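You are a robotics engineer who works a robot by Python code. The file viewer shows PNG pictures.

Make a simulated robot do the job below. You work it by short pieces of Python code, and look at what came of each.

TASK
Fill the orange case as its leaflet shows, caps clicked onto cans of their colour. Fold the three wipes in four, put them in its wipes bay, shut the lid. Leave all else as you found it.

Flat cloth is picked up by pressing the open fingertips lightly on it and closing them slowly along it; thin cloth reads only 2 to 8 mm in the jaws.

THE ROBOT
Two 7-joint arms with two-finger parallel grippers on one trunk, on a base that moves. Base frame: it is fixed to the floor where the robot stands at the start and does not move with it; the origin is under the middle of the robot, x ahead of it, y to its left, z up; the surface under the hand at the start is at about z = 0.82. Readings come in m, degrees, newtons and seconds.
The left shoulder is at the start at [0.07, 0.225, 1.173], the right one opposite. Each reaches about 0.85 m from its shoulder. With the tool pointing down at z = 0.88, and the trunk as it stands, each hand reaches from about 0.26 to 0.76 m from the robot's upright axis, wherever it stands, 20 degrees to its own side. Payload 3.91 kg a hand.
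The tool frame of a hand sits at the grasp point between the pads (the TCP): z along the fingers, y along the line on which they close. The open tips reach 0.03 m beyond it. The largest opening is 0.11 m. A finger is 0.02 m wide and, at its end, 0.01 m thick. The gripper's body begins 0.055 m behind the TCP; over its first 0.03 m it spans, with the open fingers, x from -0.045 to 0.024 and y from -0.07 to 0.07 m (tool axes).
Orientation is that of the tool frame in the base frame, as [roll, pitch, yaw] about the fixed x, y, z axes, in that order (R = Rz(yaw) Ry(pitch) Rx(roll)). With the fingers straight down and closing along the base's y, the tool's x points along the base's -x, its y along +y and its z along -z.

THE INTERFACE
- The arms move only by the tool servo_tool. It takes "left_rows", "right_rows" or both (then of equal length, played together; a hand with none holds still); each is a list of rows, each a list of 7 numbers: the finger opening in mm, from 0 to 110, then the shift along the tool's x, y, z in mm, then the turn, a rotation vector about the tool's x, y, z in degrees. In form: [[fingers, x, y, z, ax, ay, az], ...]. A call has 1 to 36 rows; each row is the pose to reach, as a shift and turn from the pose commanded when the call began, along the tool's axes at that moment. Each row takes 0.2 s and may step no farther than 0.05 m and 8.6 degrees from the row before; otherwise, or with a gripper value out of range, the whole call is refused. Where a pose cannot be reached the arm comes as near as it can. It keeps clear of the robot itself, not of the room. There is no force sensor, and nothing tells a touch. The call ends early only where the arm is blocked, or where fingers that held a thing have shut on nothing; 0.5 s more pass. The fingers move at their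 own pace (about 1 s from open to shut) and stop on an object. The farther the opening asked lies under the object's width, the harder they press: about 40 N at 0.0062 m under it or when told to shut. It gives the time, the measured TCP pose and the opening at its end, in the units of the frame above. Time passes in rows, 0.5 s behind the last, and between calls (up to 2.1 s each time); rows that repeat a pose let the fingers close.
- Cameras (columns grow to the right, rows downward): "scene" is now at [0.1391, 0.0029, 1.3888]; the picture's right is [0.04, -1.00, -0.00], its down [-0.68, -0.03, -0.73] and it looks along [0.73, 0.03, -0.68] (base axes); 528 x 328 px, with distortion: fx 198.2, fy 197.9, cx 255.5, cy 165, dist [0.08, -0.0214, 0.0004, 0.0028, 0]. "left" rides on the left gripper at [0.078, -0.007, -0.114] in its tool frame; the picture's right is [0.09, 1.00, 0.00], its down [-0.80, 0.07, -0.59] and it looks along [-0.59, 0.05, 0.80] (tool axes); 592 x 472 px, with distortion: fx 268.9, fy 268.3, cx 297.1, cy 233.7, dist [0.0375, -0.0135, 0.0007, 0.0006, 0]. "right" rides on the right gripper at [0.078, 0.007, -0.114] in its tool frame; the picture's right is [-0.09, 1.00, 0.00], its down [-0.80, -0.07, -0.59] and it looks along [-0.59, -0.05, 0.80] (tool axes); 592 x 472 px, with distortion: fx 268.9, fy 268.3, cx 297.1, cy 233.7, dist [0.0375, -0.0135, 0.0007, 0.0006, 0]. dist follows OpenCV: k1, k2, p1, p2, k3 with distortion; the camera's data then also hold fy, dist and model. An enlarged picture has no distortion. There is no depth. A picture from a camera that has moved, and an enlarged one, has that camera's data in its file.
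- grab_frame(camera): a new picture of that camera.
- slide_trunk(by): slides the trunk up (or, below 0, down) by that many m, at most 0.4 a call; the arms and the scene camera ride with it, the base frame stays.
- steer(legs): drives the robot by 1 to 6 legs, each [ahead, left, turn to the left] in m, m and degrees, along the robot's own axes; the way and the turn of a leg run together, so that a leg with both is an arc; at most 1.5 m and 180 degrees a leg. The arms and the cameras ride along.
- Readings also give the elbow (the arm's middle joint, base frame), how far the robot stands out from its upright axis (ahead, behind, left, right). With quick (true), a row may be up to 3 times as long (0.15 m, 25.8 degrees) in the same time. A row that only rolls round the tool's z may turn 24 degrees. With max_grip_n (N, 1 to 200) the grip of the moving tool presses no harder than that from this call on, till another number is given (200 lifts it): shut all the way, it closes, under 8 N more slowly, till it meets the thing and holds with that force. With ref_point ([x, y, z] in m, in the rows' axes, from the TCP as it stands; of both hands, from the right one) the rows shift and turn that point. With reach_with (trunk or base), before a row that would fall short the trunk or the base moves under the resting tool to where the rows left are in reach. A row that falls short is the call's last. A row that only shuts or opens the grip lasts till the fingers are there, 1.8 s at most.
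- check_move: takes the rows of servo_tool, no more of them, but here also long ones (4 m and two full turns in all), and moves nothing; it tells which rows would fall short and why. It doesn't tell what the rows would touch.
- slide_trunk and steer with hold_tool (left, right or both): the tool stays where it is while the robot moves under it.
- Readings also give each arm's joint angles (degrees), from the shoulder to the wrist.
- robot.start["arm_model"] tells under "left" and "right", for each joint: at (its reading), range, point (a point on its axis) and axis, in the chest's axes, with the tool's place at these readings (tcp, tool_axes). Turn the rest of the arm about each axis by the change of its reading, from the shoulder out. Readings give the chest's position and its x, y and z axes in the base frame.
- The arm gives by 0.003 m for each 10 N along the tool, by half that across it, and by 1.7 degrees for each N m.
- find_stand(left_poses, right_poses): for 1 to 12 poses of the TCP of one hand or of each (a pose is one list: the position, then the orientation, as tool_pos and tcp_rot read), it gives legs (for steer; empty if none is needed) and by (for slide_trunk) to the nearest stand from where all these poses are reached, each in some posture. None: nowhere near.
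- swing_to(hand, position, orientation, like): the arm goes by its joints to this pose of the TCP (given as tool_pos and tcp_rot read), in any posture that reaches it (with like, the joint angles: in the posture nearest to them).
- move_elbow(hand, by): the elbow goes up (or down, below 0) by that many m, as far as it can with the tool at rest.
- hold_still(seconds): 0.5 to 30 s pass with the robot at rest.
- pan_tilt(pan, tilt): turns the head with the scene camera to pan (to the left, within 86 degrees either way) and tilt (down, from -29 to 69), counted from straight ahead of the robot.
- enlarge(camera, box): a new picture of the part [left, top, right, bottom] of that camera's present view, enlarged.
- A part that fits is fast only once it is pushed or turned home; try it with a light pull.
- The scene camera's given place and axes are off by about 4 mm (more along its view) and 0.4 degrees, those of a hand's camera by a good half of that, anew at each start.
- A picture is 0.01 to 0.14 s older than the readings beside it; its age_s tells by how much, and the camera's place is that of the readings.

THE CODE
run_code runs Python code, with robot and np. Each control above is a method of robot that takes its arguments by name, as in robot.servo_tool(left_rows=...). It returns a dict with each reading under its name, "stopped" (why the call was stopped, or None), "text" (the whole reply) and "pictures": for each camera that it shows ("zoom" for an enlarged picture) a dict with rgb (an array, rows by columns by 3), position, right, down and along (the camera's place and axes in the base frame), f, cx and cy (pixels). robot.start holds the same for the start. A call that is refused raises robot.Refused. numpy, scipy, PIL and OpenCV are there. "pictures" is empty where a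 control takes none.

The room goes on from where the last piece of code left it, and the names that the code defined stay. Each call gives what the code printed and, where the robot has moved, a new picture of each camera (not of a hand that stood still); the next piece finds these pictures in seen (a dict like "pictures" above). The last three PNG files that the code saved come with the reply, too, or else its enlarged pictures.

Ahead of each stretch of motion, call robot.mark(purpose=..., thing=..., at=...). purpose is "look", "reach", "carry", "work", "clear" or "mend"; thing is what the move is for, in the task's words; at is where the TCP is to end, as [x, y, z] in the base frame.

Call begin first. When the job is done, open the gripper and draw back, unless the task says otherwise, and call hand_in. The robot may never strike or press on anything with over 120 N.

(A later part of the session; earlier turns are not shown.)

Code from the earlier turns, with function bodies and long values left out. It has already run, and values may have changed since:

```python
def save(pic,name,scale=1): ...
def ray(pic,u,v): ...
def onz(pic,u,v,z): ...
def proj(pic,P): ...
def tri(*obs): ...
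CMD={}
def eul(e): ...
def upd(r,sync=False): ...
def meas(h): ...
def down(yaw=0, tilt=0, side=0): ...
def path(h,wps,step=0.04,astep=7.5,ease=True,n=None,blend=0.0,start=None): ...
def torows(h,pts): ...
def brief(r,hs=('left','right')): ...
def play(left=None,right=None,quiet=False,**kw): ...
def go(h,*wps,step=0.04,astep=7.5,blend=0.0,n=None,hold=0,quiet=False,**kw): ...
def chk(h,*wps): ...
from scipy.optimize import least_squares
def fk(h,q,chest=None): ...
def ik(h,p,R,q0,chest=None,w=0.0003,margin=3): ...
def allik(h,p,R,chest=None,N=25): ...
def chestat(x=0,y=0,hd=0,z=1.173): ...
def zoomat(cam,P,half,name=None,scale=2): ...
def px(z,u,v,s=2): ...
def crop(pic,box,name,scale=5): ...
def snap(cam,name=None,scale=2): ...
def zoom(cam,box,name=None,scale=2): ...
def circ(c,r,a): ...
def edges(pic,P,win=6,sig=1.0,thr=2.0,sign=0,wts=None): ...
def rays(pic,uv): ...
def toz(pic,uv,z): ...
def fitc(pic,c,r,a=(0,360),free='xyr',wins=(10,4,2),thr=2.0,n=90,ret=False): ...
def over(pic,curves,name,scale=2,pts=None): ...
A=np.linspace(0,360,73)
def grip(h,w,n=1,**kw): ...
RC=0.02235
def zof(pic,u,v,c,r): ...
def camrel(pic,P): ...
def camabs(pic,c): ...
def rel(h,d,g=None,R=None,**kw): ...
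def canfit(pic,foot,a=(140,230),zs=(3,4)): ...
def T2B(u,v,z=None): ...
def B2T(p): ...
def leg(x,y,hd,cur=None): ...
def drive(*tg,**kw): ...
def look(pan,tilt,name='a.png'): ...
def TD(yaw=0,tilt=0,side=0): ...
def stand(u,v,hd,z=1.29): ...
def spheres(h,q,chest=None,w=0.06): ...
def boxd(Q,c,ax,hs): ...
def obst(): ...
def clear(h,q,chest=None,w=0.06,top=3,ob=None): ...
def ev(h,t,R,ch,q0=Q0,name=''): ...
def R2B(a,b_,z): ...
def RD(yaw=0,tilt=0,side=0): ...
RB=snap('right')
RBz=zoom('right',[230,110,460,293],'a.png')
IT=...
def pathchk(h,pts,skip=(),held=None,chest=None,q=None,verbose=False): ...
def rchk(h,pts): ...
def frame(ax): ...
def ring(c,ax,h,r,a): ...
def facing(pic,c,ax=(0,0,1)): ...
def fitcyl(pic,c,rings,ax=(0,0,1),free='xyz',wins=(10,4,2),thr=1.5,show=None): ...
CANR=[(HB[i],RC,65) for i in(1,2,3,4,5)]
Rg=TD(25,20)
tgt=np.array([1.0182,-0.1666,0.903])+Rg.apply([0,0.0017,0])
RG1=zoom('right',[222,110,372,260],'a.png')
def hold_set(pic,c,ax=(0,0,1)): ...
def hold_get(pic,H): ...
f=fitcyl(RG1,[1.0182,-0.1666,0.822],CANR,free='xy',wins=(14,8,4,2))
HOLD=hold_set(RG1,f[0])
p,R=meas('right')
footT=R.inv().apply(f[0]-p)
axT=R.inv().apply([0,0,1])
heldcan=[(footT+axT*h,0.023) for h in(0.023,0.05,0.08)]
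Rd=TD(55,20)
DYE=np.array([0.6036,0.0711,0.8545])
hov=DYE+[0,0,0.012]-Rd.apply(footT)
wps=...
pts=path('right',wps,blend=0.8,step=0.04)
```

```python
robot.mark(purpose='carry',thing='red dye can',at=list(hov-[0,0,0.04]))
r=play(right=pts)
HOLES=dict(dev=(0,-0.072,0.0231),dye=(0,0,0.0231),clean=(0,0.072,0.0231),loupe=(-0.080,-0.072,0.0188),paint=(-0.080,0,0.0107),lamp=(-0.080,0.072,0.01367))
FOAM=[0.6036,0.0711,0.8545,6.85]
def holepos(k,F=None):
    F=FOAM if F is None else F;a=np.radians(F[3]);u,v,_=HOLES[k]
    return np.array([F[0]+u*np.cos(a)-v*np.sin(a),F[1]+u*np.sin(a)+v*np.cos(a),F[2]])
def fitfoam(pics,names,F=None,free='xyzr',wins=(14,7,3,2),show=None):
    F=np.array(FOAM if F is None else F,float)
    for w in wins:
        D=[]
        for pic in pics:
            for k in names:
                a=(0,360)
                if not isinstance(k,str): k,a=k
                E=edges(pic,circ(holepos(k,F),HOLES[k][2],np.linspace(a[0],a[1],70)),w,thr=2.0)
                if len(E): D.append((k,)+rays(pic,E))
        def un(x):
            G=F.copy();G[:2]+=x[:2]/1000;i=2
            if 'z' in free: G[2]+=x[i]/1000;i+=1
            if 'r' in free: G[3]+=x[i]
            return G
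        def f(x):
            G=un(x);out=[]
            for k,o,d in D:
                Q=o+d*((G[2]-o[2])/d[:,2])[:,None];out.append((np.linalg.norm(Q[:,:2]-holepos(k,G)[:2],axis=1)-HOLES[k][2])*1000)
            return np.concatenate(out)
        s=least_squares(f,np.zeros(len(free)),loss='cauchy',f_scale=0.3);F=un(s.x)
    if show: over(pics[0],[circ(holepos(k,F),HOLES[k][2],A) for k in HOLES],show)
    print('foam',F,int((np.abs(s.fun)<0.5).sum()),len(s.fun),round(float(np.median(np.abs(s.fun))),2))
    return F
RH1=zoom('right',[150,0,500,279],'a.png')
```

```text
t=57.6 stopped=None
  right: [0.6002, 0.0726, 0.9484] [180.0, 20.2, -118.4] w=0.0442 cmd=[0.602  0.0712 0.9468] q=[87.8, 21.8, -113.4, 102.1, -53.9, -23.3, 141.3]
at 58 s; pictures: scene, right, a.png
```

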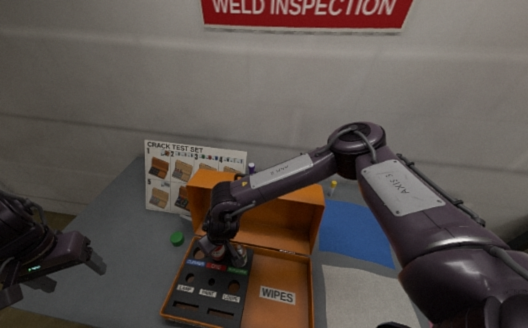

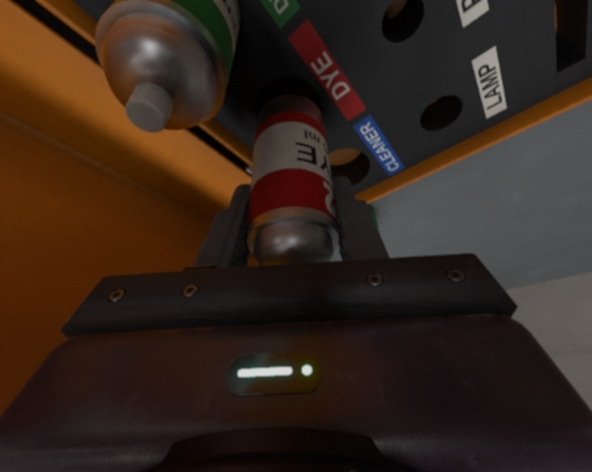

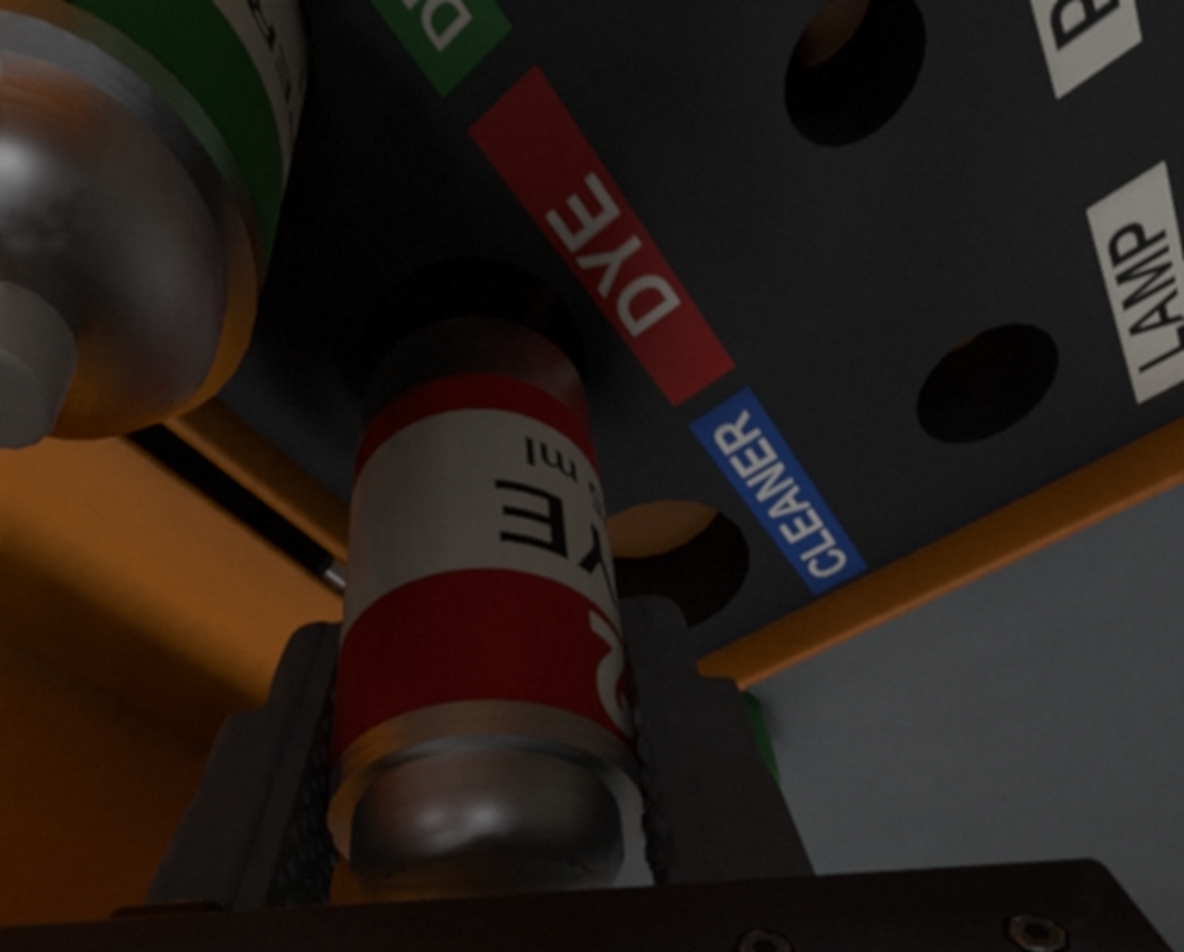

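```python
def bright(pic,g=0.5):
    q=dict(pic);im=pic['rgb'].astype(float);im=np.clip(im/np.percentile(im,97),0,1)**g*255;q['rgb']=im.astype(np.uint8);return q
F1=fitfoam([RH1],['paint','lamp',('clean',(150,290)),('dye',(180,300))])
F1b=fitfoam([RH1],['paint','lamp',('clean',(150,290)),('dye',(180,300))],F=F1,free='xyz')
foot,ax=hold_get(RH1,HOLD);print(foot,ax)
print(fitcyl(RH1,foot,CANR,ax,free='xy',wins=(5,3,2)))
RH2=zoom('right',[230,50,360,154])
print(fitc(bright(RH2),holepos('dye',F1),0.0231,a=(175,305),free='xy',wins=(6,3,2),thr=1))
over(bright(RH2),[circ(holepos('dye',F1),0.0231,A),ring(foot,ax,0,RC,A)],'b.png')
over(bright(RH1),[circ(holepos(k,F1),HOLES[k][2],A) for k in HOLES],'a.png')
```

```text
foam [0.601  0.0693 0.8553 6.3503] 252 259 0.14
foam [0.601  0.0693 0.8553 6.3503] 253 259 0.14
[0.6021 0.0731 0.868 ] [ 0.0051 -0.0048  1.    ]
(array([0.602 , 0.0729, 0.868 ]), array([ 0.0051, -0.0048,  1.    ]), 197, 245, 0.245)
(array([0.6011, 0.0694, 0.8553]), 0.0231, 82, 0.08)
at 58 s; pictures: b.png, a.png
```

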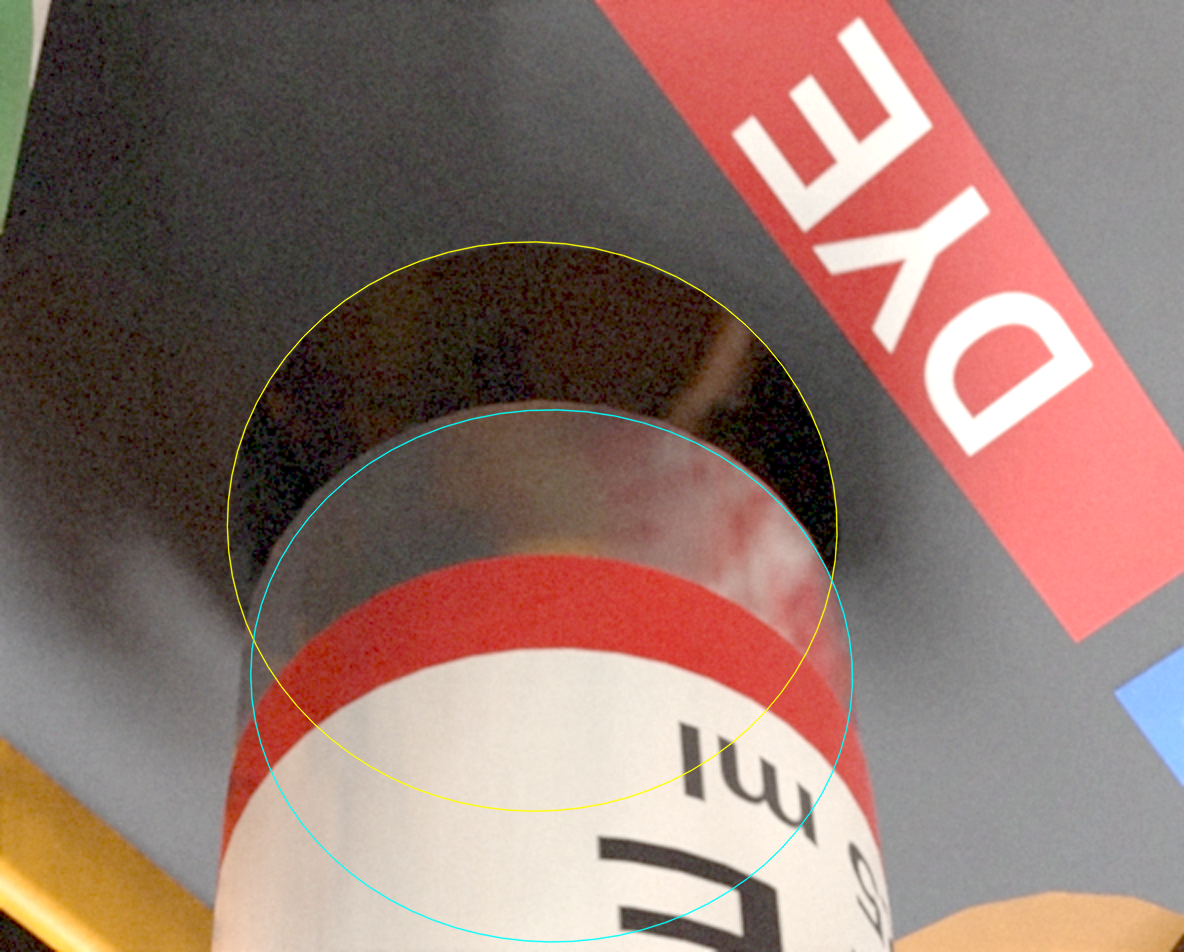

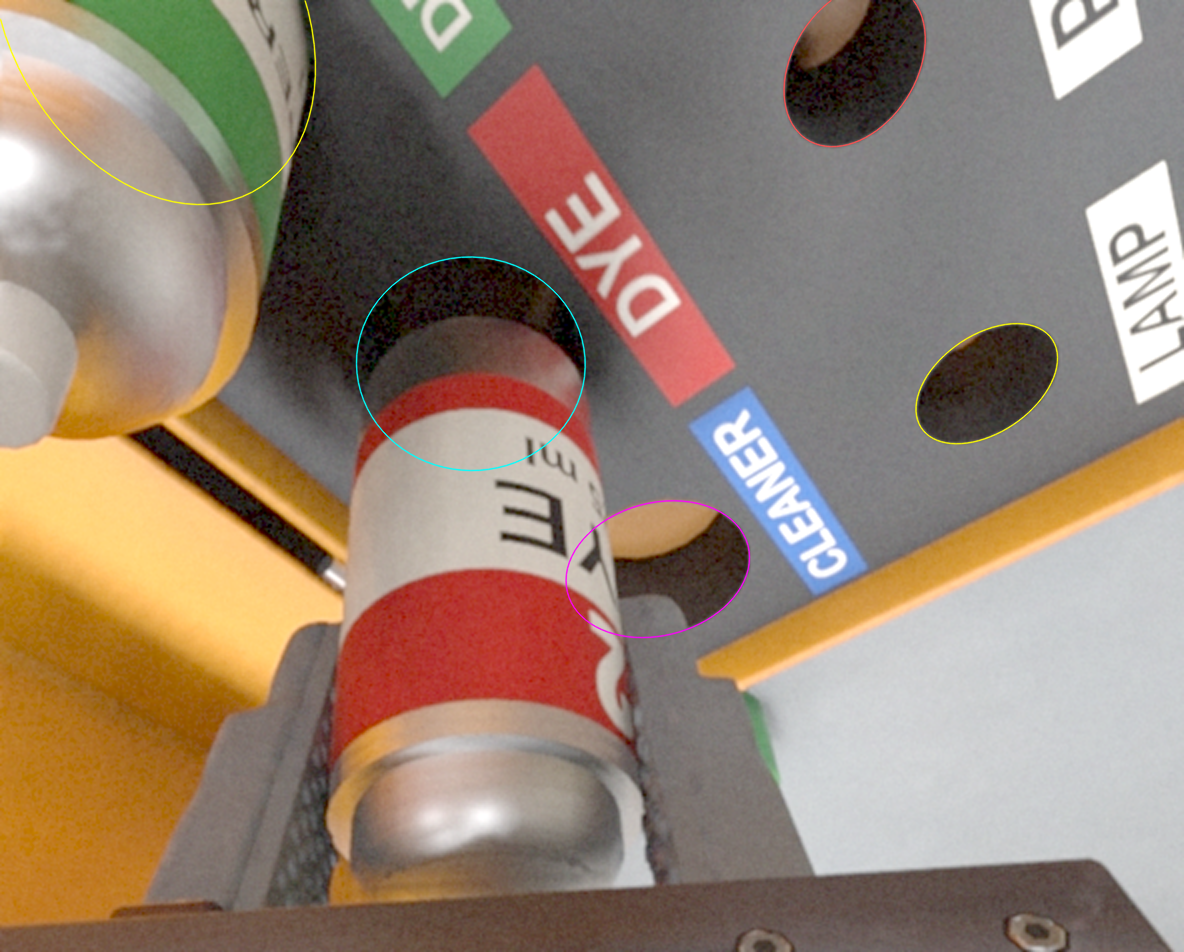

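```python
FOOTR=[(0,RC,70)]
fb=fitcyl(bright(RH2),foot,FOOTR,ax,free='xy',wins=(7,3,2));print(fb)
print(fitcyl(bright(RH2),fb[0],FOOTR+CANR[:2],ax,free='xyz',wins=(7,3,2)))
HOLD=hold_set(RH2,fb[0],ax)
d=holepos('dye',F1)-fb[0];d[2]+=0.003;print(d)
r=rel('right',d,n=2,hold=1)
def inscheck(cam,k,F,HOLD,rr,box=[230,50,360,154],name='b.png',half=62):
    z=zoom(cam,box);zb=bright(z);foot,ax=hold_get(z,HOLD);c=holepos(k,F);a0=facing(z,c)
    h=fitc(zb,c,HOLES[k][2],a=(a0-half,a0+half),free='xy',wins=(6,3,2),thr=1)
    over(zb,[circ(h[0],HOLES[k][2],A),ring(foot,ax,0,rr,A)],name)
    print('hole',h,'foot',foot,ax,'d',h[0]-foot);return h[0]-foot,z
d,_=inscheck('right','dye',F1,HOLD,RC)
```

```text
(array([0.6021, 0.0723, 0.868 ]), array([ 0.0051, -0.0048,  1.    ]), 60, 60, 0.069)
(array([0.6008, 0.0706, 0.8721]), array([ 0.0051, -0.0048,  1.    ]), 164, 164, 0.068)
[-0.0011 -0.003  -0.0097]
t=59.1 stopped=None
  right: [0.6014, 0.0689, 0.9385] [179.9, 20.2, -118.4] w=0.0442 cmd=[0.6009 0.0681 0.9371] q=[86.8, 22.2, -114.1, 101.6, -52.6, -24.0, 140.1]
hole (array([0.6012, 0.0696, 0.8553]), 0.0231, 78, 0.08) foot [0.6032 0.0687 0.8582] [ 0.0055 -0.0042  1.    ] d [-0.002   0.0009 -0.0029]
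at 59 s; pictures: scene, right, b.png
```

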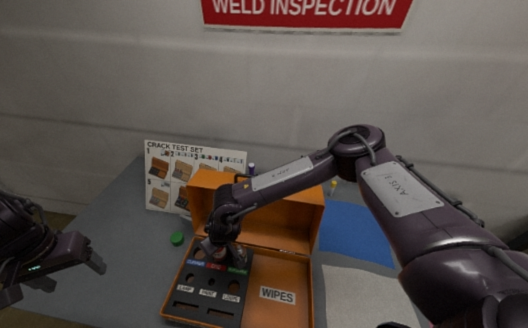

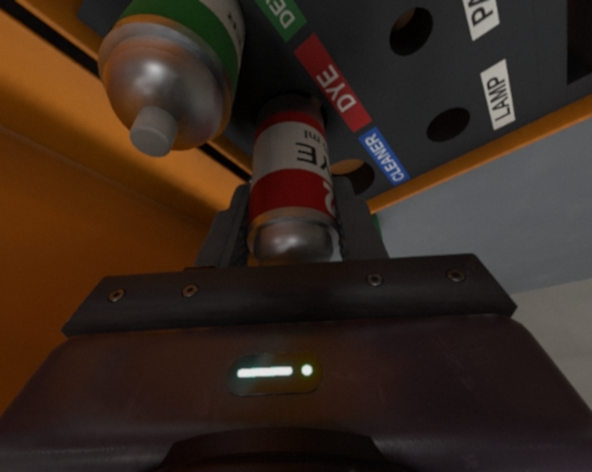

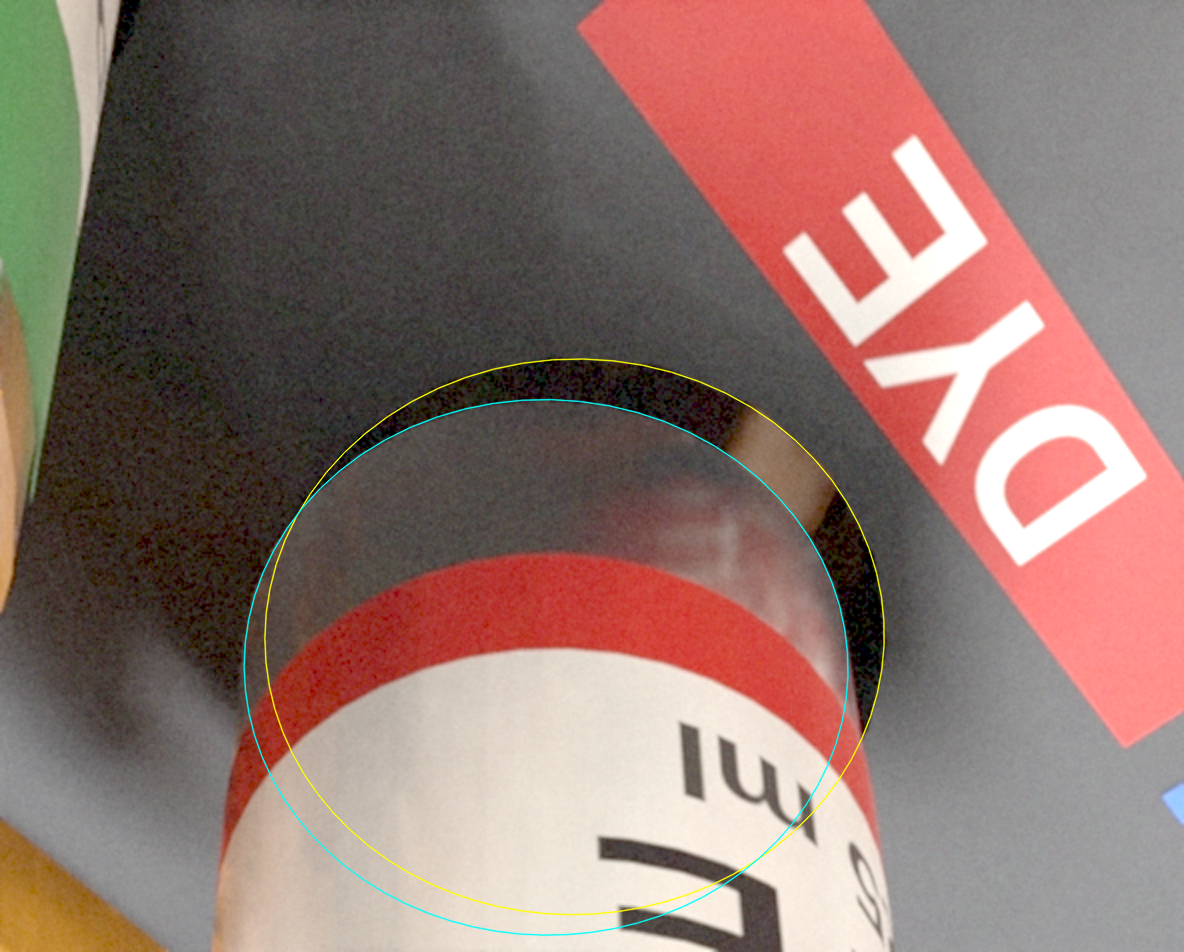

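```python
d[2]=-0.001
r=rel('right',d,n=1,hold=1)
d,_=inscheck('right','dye',F1,HOLD,RC)
```

```text
t=59.5 stopped=None
  right: [0.6, 0.0699, 0.9373] [179.9, 20.2, -118.4] w=0.0442 cmd=[0.5989 0.069  0.9361] q=[86.5, 21.9, -114.1, 101.4, -52.6, -24.2, 140.3]
hole (array([0.6012, 0.0695, 0.8553]), 0.0231, 82, 0.07) foot [0.6019 0.0695 0.8569] [ 0.0055 -0.004   1.    ] d [-0.0007 -0.     -0.0016]
at 60 s; pictures: scene, b.png
```

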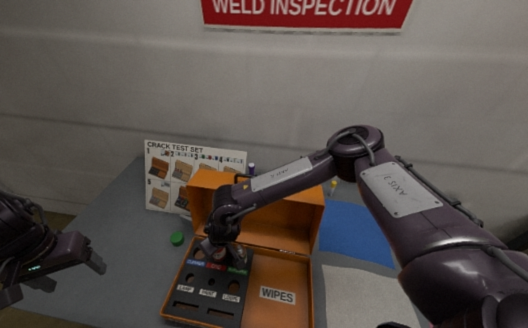

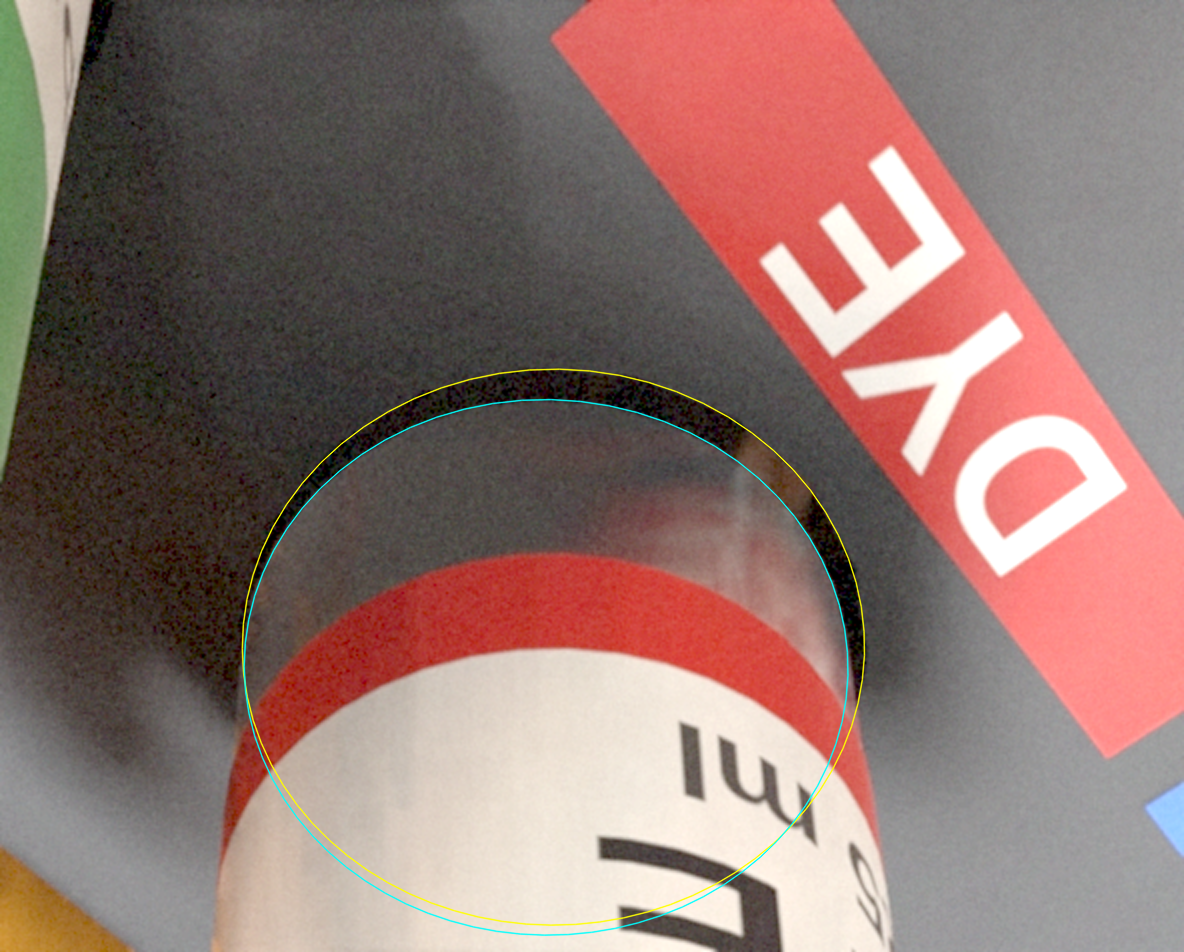

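```python
p=CMD['right'][0]+[-0.0007,0,0]
r=go('right',(p+[0,0,-0.0005],),(p+[0,0,-0.010],),step=0.004)
d,z=inscheck('right','dye',F1,HOLD,RC)
```

```text
t=60.6 stopped=None
  right: [0.5988, 0.0692, 0.9272] [179.9, 20.2, -118.4] w=0.0442 cmd=[0.5982 0.069  0.9261] q=[85.3, 21.6, -114.7, 100.6, -51.4, -25.0, 139.4]
hole (array([0.6011, 0.0695, 0.8553]), 0.0231, 64, 0.09) foot [0.6005 0.0689 0.8467] [ 0.0057 -0.0043  1.    ] d [0.0006 0.0006 0.0086]
at 61 s; pictures: scene, right, b.png
```

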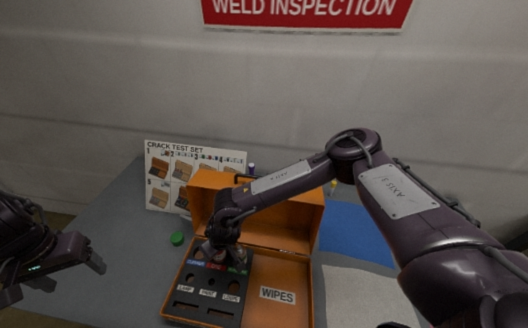

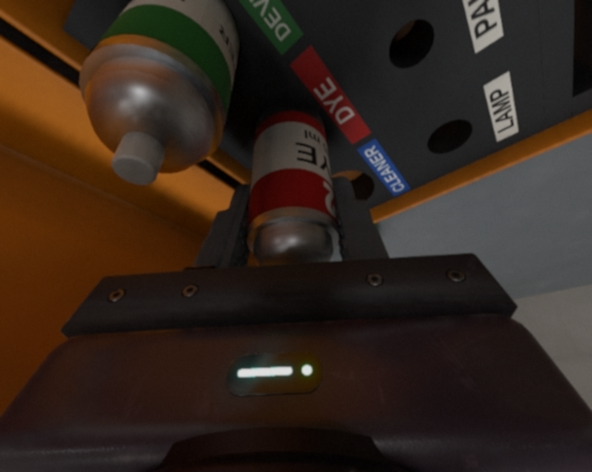

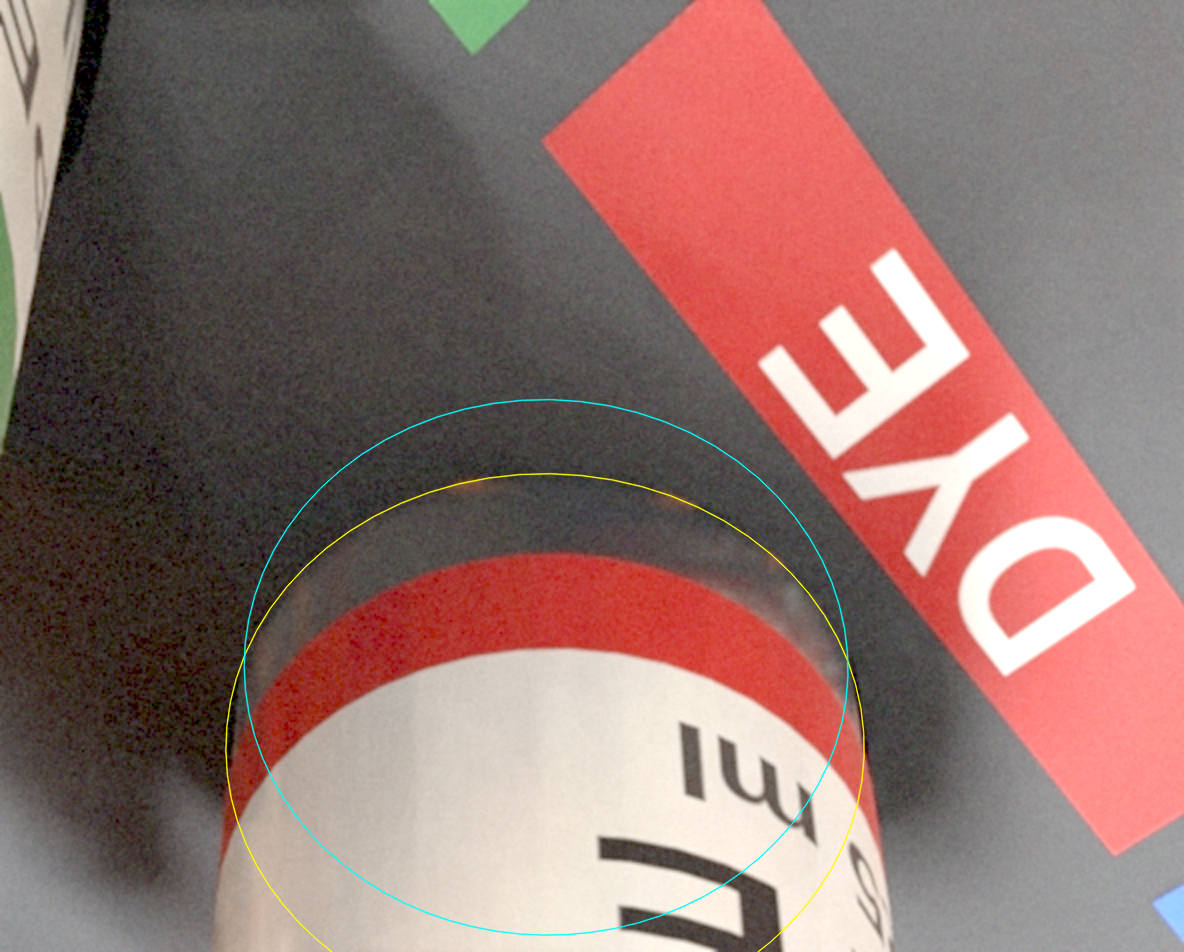

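```python
r=rel('right',[0.0004,0.0004,-0.0215],step=0.008)
robot.mark(purpose='clear',thing='red dye can',at=list(T2B(0.56,-0.03,1.0)))
r=grip('right',60,quiet=True)
del IT['redcan'];IT['redcan']=(0.608,-0.001,0.023,0.946)
p,R=CMD['right']
Rb=TD(178,20)
bc=T2B(0.809,-0.259,0.903)
wps=[(p+R.apply([0,0,-0.03])+[0,0,0.055],None,62),(T2B(0.54,-0.1,1.0),TD(62,10),66),(T2B(0.565,-0.27,0.985),TD(70,0),70),(T2B(0.60,-0.41,0.975),TD(90,0),72),(T2B(0.72,-0.47,0.99),TD(125,5),74),(T2B(0.87,-0.42,1.01),TD(165,15),74),(T2B(0.86,-0.28,1.0),Rb,74),(bc+Rb.apply([0,0,-0.09]),Rb,74)]
pts=path('right',wps,blend=0.8,step=0.045,astep=8.2)
q=pathchk('right',pts,skip=('redcan',));rchk('right',pts)
pts2=path('right',[(bc,Rb,66)],start=pts[-1][:2]);pathchk('right',pts2,skip=('bluecan',),q=q)
```

```text
t=61.9 stopped=None
  right: [0.5997, 0.0697, 0.9062] [179.9, 20.2, -118.4] w=0.0442 cmd=[0.5986 0.0694 0.9046] q=[82.8, 20.9, -115.8, 97.9, -48.7, -25.9, 137.0]
n 26 short 0.0 q_end [  92.   30. -129.   41.  -81.   43.  -50.] [(0.011, 'greencan', 'finger', 0), (0.026, 'bluecan', 'finger', 25), (0.03, 'lidR', 'body', 9), (0.03, 'lidback', 'body', 25), (0.031, 'lidtop', 'body', 25)]
every row is in reach
n 4 short 0.0 q_end [  82.   32. -124.   46.  -71.   36.  -43.] [(0.014, 'lidback', 'body', 3), (0.015, 'lidR', 'body', 3), (0.03, 'lidtop', 'body', 0), (0.064, 'redcap', 'finger', 3), (0.083, 'handle', 'j5', 3)]
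at 62 s; pictures: scene, right
```

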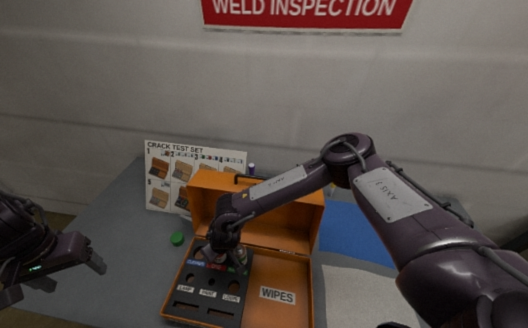

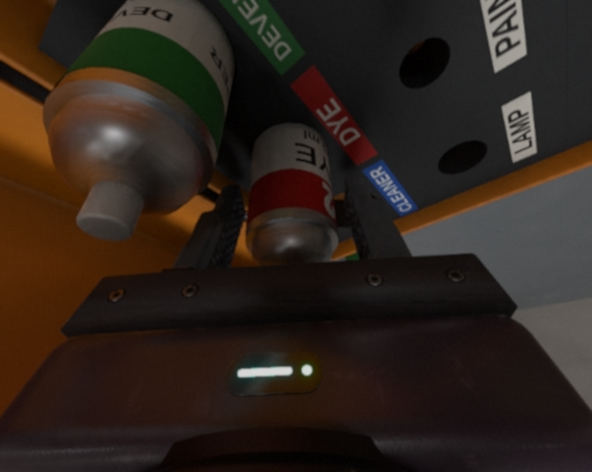

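```python
Rb=TD(178,22)
bc=T2B(0.812,-0.259,0.905)
wps=[(p+R.apply([0,0,-0.015])+[0,0,0.085],None,60),(T2B(0.54,-0.1,1.01),TD(62,10),66),(T2B(0.56,-0.27,0.985),TD(70,0),70),(T2B(0.595,-0.41,0.975),TD(90,0),72),(T2B(0.72,-0.47,0.99),TD(125,5),74),(T2B(0.87,-0.42,1.0),TD(165,15),74),(T2B(0.865,-0.29,0.995),Rb,74),(bc+Rb.apply([0,0,-0.088]),Rb,74)]
pts=path('right',wps,blend=0.8,step=0.045,astep=8.2)
q=pathchk('right',pts,skip=('redcan',));pathchk('right',pts[3:]);
t=robot.check_move(right_rows=torows('right',pts))['text'];print(t)
if 'every row' in t:
    robot.mark(purpose='reach',thing='blue cleaner can',at=list(bc))
    r=play(right=pts)
    RD1=snap('right');RD1['cam']='right'
    RD1z=zoom('right',[222,70,372,220],'a.png')
```

```text
n 26 short 0.0007 q_end [  89.   23. -139.   31.  -82.   56.  -55.] [(0.013, 'greencan', 'finger', 0), (0.028, 'bluecan', 'finger', 25), (0.035, 'lidR', 'body', 10), (0.037, 'lidtop', 'body', 1), (0.038, 'lidback', 'body', 25)]
n 23 short 0.0007 q_end [  89.   23. -139.   31.  -82.   56.  -55.] [(0.028, 'bluecan', 'finger', 22), (0.03, 'greencan', 'finger', 0), (0.035, 'lidR', 'body', 7), (0.038, 'lidback', 'body', 22), (0.039, 'lidtop', 'body', 22)]
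every row is in reach
t=68.8 stopped=None
  right: [0.8699, -0.1591, 0.9872] [-179.8, 22.0, 4.6] w=0.0731 cmd=[ 0.8698 -0.1583  0.9866] q=[92.8, 26.9, -137.8, 39.5, -78.4, 52.4, -49.9]
at 69 s; pictures: scene, right, a.png
```

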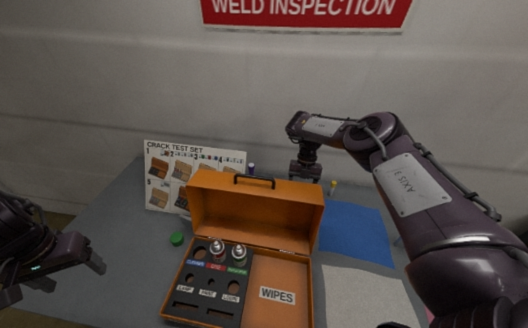

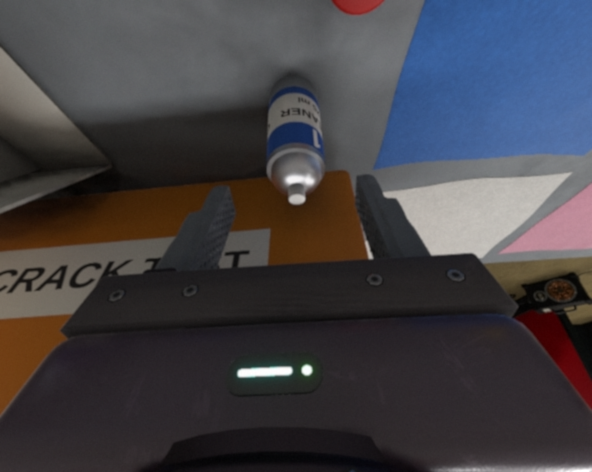

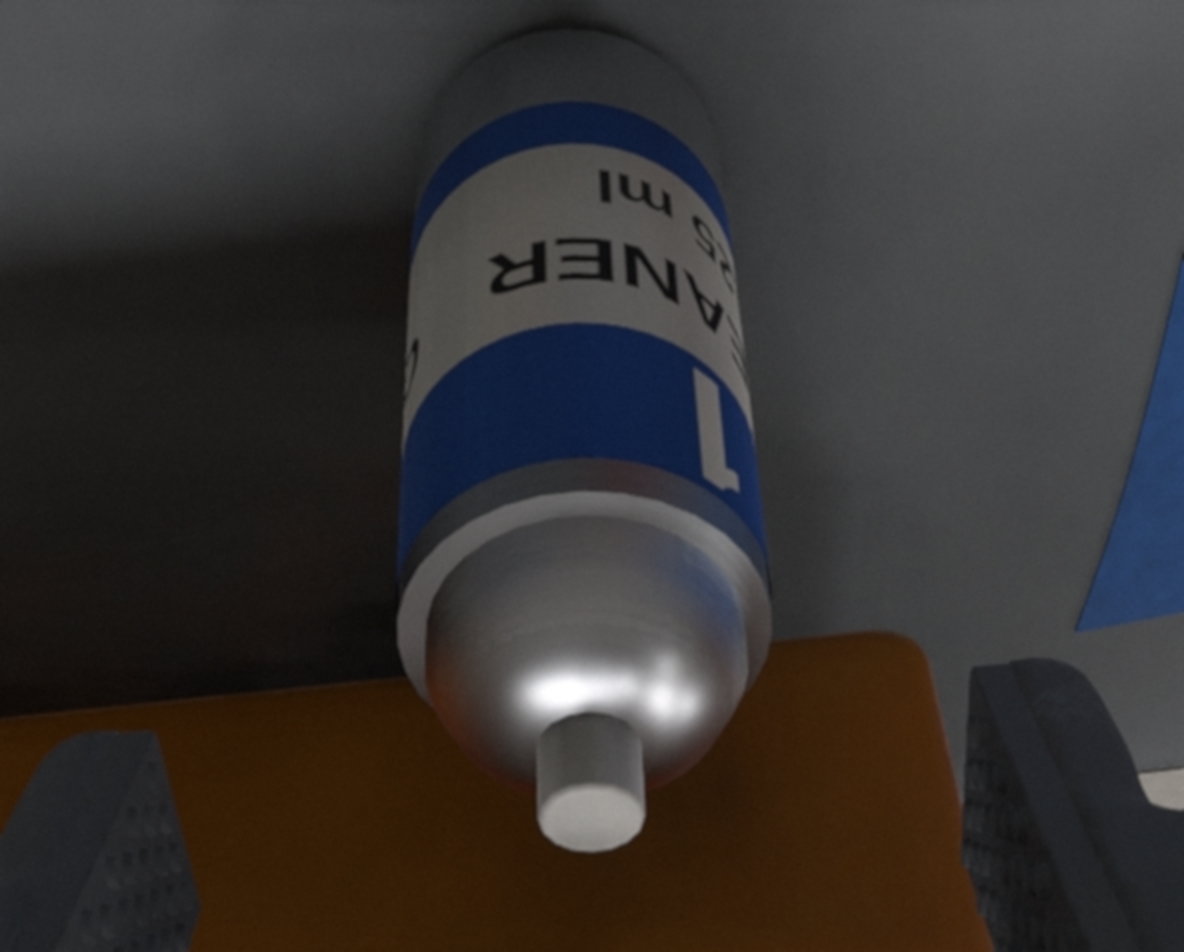

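```python
n0=onz(*px(RD1z,591,818),0.9425);print(B2T(n0),B2T(onz(*px(RBz,1119,404),0.9425)),tri(px(RD1z,591,818),px(RBz,1119,404)))
f=fitcyl(RD1z,[*n0[:2],0.822],CANR,free='xy',wins=(14,8,4,2));print(f,B2T(f[0]))
print('lid back bottom corner',B2T(tri((RD1,349,171),(RB,440,77))[0]))
CMD['right']=meas('right')
tgt=np.array([*n0[:2],0.905])+Rb.apply([0,0.0017,0])+T2B(0.003,0,0);print(B2T(tgt))
pts=path('right',[(tgt+Rb.apply([0,0,-0.05]),Rb,70),(tgt,Rb,64)],step=0.03)
pathchk('right',pts,skip=('bluecan',))
```

```text
[ 0.8085 -0.2574  0.9425] [ 0.809  -0.2613  0.9425] (array([ 0.8343, -0.1608,  0.9418]), [1.5, 1.5])
(array([ 0.8328, -0.1599,  0.822 ]), array([0., 0., 1.]), 250, 257, 0.107) [ 0.808  -0.2574  0.822 ]
lid back bottom corner [ 0.744  -0.3089  0.858 ]
[ 0.8114 -0.2591  0.905 ]
n 4 short 0.0 q_end [  84.   29. -130.   43.  -70.   43.  -43.] [(0.019, 'lidback', 'body', 3), (0.02, 'lidR', 'body', 3), (0.037, 'lidtop', 'body', 0), (0.064, 'redcap', 'finger', 3), (0.083, 'handle', 'j5', 3)]
at 69 s; pictures: none, as the robot has not moved
```

```python
r=play(right=pts)
r=grip('right',30,max_grip_n=30)
RG2=zoom('right',[222,85,372,235],'a.png')
f=fitcyl(RG2,[*n0[:2],0.822],CANR,free='xy',wins=(14,8,4,2));print(f)
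fb=fitcyl(bright(RG2),f[0],FOOTR,free='xy',wins=(7,3,2));print(fb)
HOLD=hold_set(RG2,f[0])
p,R=meas('right');footT=R.inv().apply(f[0]-p);axT=R.inv().apply([0,0,1]);print(footT,axT)
heldcan=[(footT+axT*h,0.023) for h in(0.023,0.05,0.08)]
CMD['right']=meas('right')
Rd=TD(60,22);FOAM=F1
hov=holepos('clean')+[0,0,0.010]-Rd.apply(footT);print(B2T(hov))
wps=[(T2B(0.822,-0.259,0.935),),(T2B(0.85,-0.28,0.975),TD(178,22)),(T2B(0.865,-0.42,0.99),TD(165,15)),(T2B(0.72,-0.47,0.98),TD(125,5)),(T2B(0.595,-0.41,0.975),TD(90,0)),(T2B(0.555,-0.26,0.98),TD(70,0)),(T2B(0.525,-0.08,0.99),TD(60,12)),(T2B(0.54,0.06,0.99),Rd),(hov+[0,0,0.025],Rd),(hov,Rd)]
pts=path('right',wps,blend=0.8,step=0.045,astep=8.2)
pathchk('right',pts,skip=('bluecan',),held=heldcan);rchk('right',pts)
```

```text
t=71.2 stopped=None
  right: [0.8367, -0.1609, 0.9043] [-179.9, 22.0, 5.1] w=0.0633 cmd=[ 0.8364 -0.1612  0.905 ] q=[85.0, 30.6, -131.5, 46.6, -67.4, 42.8, -40.4]
t=72.4 stopped=None
  right: [0.8368, -0.1602, 0.9045] [180.0, 22.2, 5.1] w=0.0444 cmd=[ 0.8364 -0.1612  0.905 ] q=[84.9, 30.1, -131.8, 46.0, -67.6, 43.4, -40.6]
(array([ 0.8322, -0.1576,  0.822 ]), array([0., 0., 1.]), 224, 224, 0.082)
(array([ 0.8327, -0.1578,  0.822 ]), array([0., 0., 1.]), 54, 54, 0.039)
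[ 0.0271 -0.003   0.078 ] [-0.3778  0.     -0.9259]
[0.6009 0.0676 0.9478]
n 28 short 0.0 q_end [  89.   10. -115.   90.  -50.  -18.  137.] [(0.023, 'redcan', 'finger', 27), (0.024, 'lidback', 'body', 0), (0.025, 'lidR', 'body', 0), (0.031, 'greencan', 'finger', 22), (0.04, 'lidtop', 'wrist', 0)]
every row is in reach
at 72 s; pictures: scene, right, a.png
```

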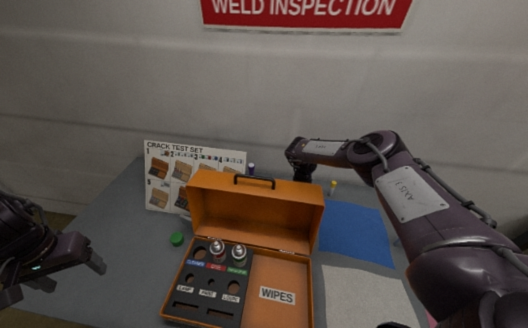

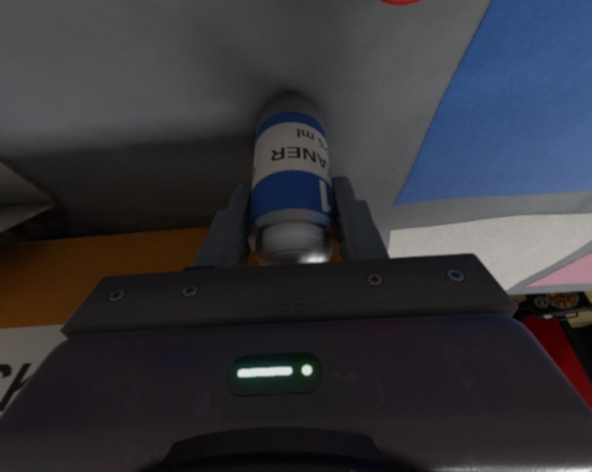

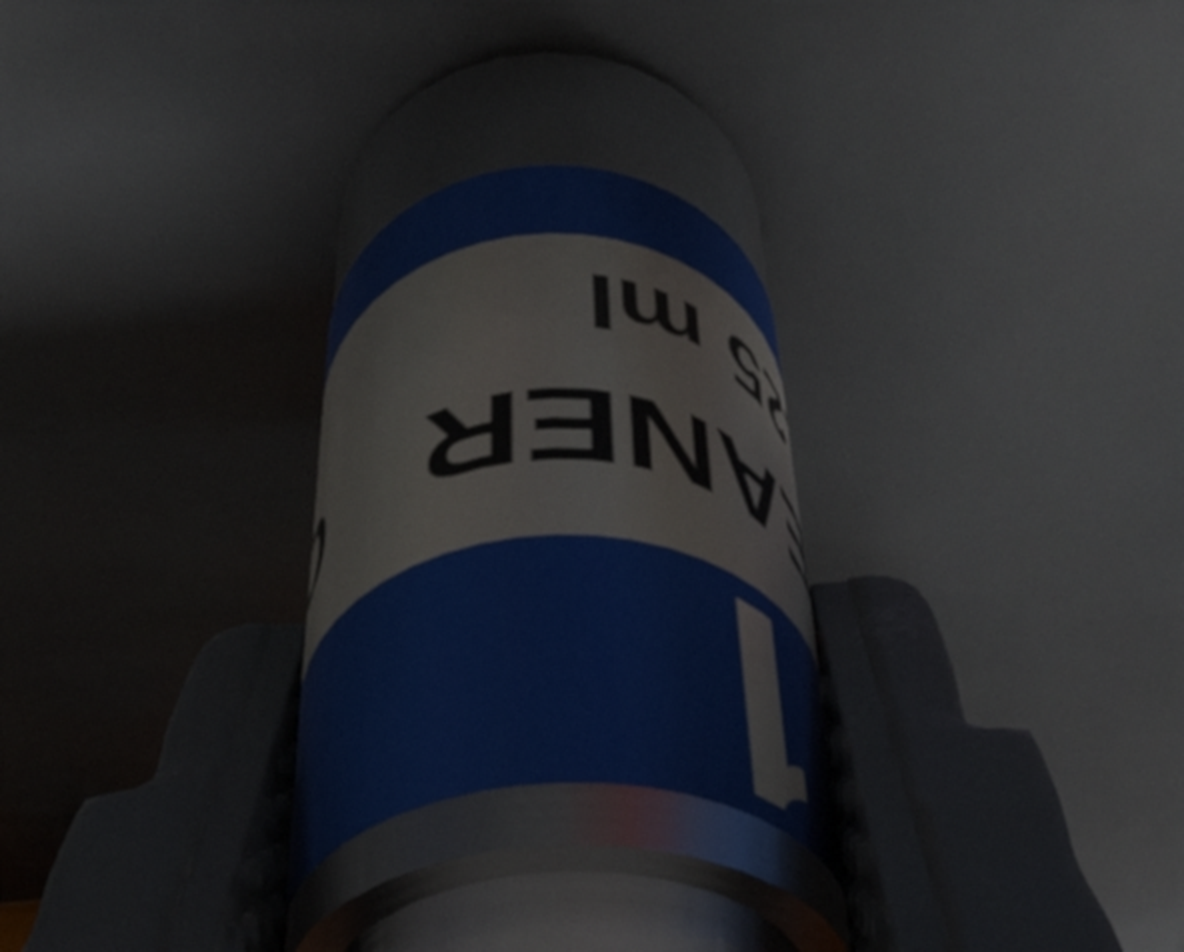

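```python
HOLD=hold_set(RG2,fb[0])
robot.mark(purpose='carry',thing='blue cleaner can',at=list(hov-[0,0,0.04]))
r=play(right=pts)
RH3=zoom('right',[150,0,500,279])
F2=fitfoam([RH3],['lamp',('clean',(180,300))],free='xy')
d,z=inscheck('right','clean',F2,HOLD,RC)
foot,ax=hold_get(z,HOLD);print(fitcyl(bright(z),foot,FOOTR,ax,free='xy',wins=(7,3,2)))
over(bright(RH3),[circ(holepos(k,F2),HOLES[k][2],A) for k in HOLES],'a.png')
pathchk('right',path('right',[(hov-[0,0,0.04],Rd,60)]),skip=('bluecan',))
```

```text
t=79.1 stopped=None
  right: [0.5899, 0.1382, 0.9471] [-179.8, 21.9, -113.3] w=0.0444 cmd=[0.5887 0.1382 0.9478] q=[83.4, 13.3, -107.9, 89.7, -54.5, -22.1, 132.7]
foam [0.601  0.0697 0.8553 6.3503] 136 136 0.12
hole (array([0.593 , 0.1414, 0.8553]), 0.0231, 72, 0.08) foot [0.593  0.1409 0.8647] [-0.0005  0.004   1.    ] d [-0.      0.0005 -0.0094]
(array([0.5928, 0.1408, 0.8647]), array([-0.0005,  0.004 ,  1.    ]), 60, 60, 0.055)
n 1 short 0.0 q_end [  80.   12. -111.   85.  -49.  -23.  129.] [(0.006, 'redcan', 'finger', 0), (0.038, 'greencan', 'cam', 0), (0.044, 'lidL', 'finger', 0), (0.065, 'lidtop', 'j5', 0), (0.097, 'handle', 'j5', 0)]
at 79 s; pictures: scene, right, b.png, a.png
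```

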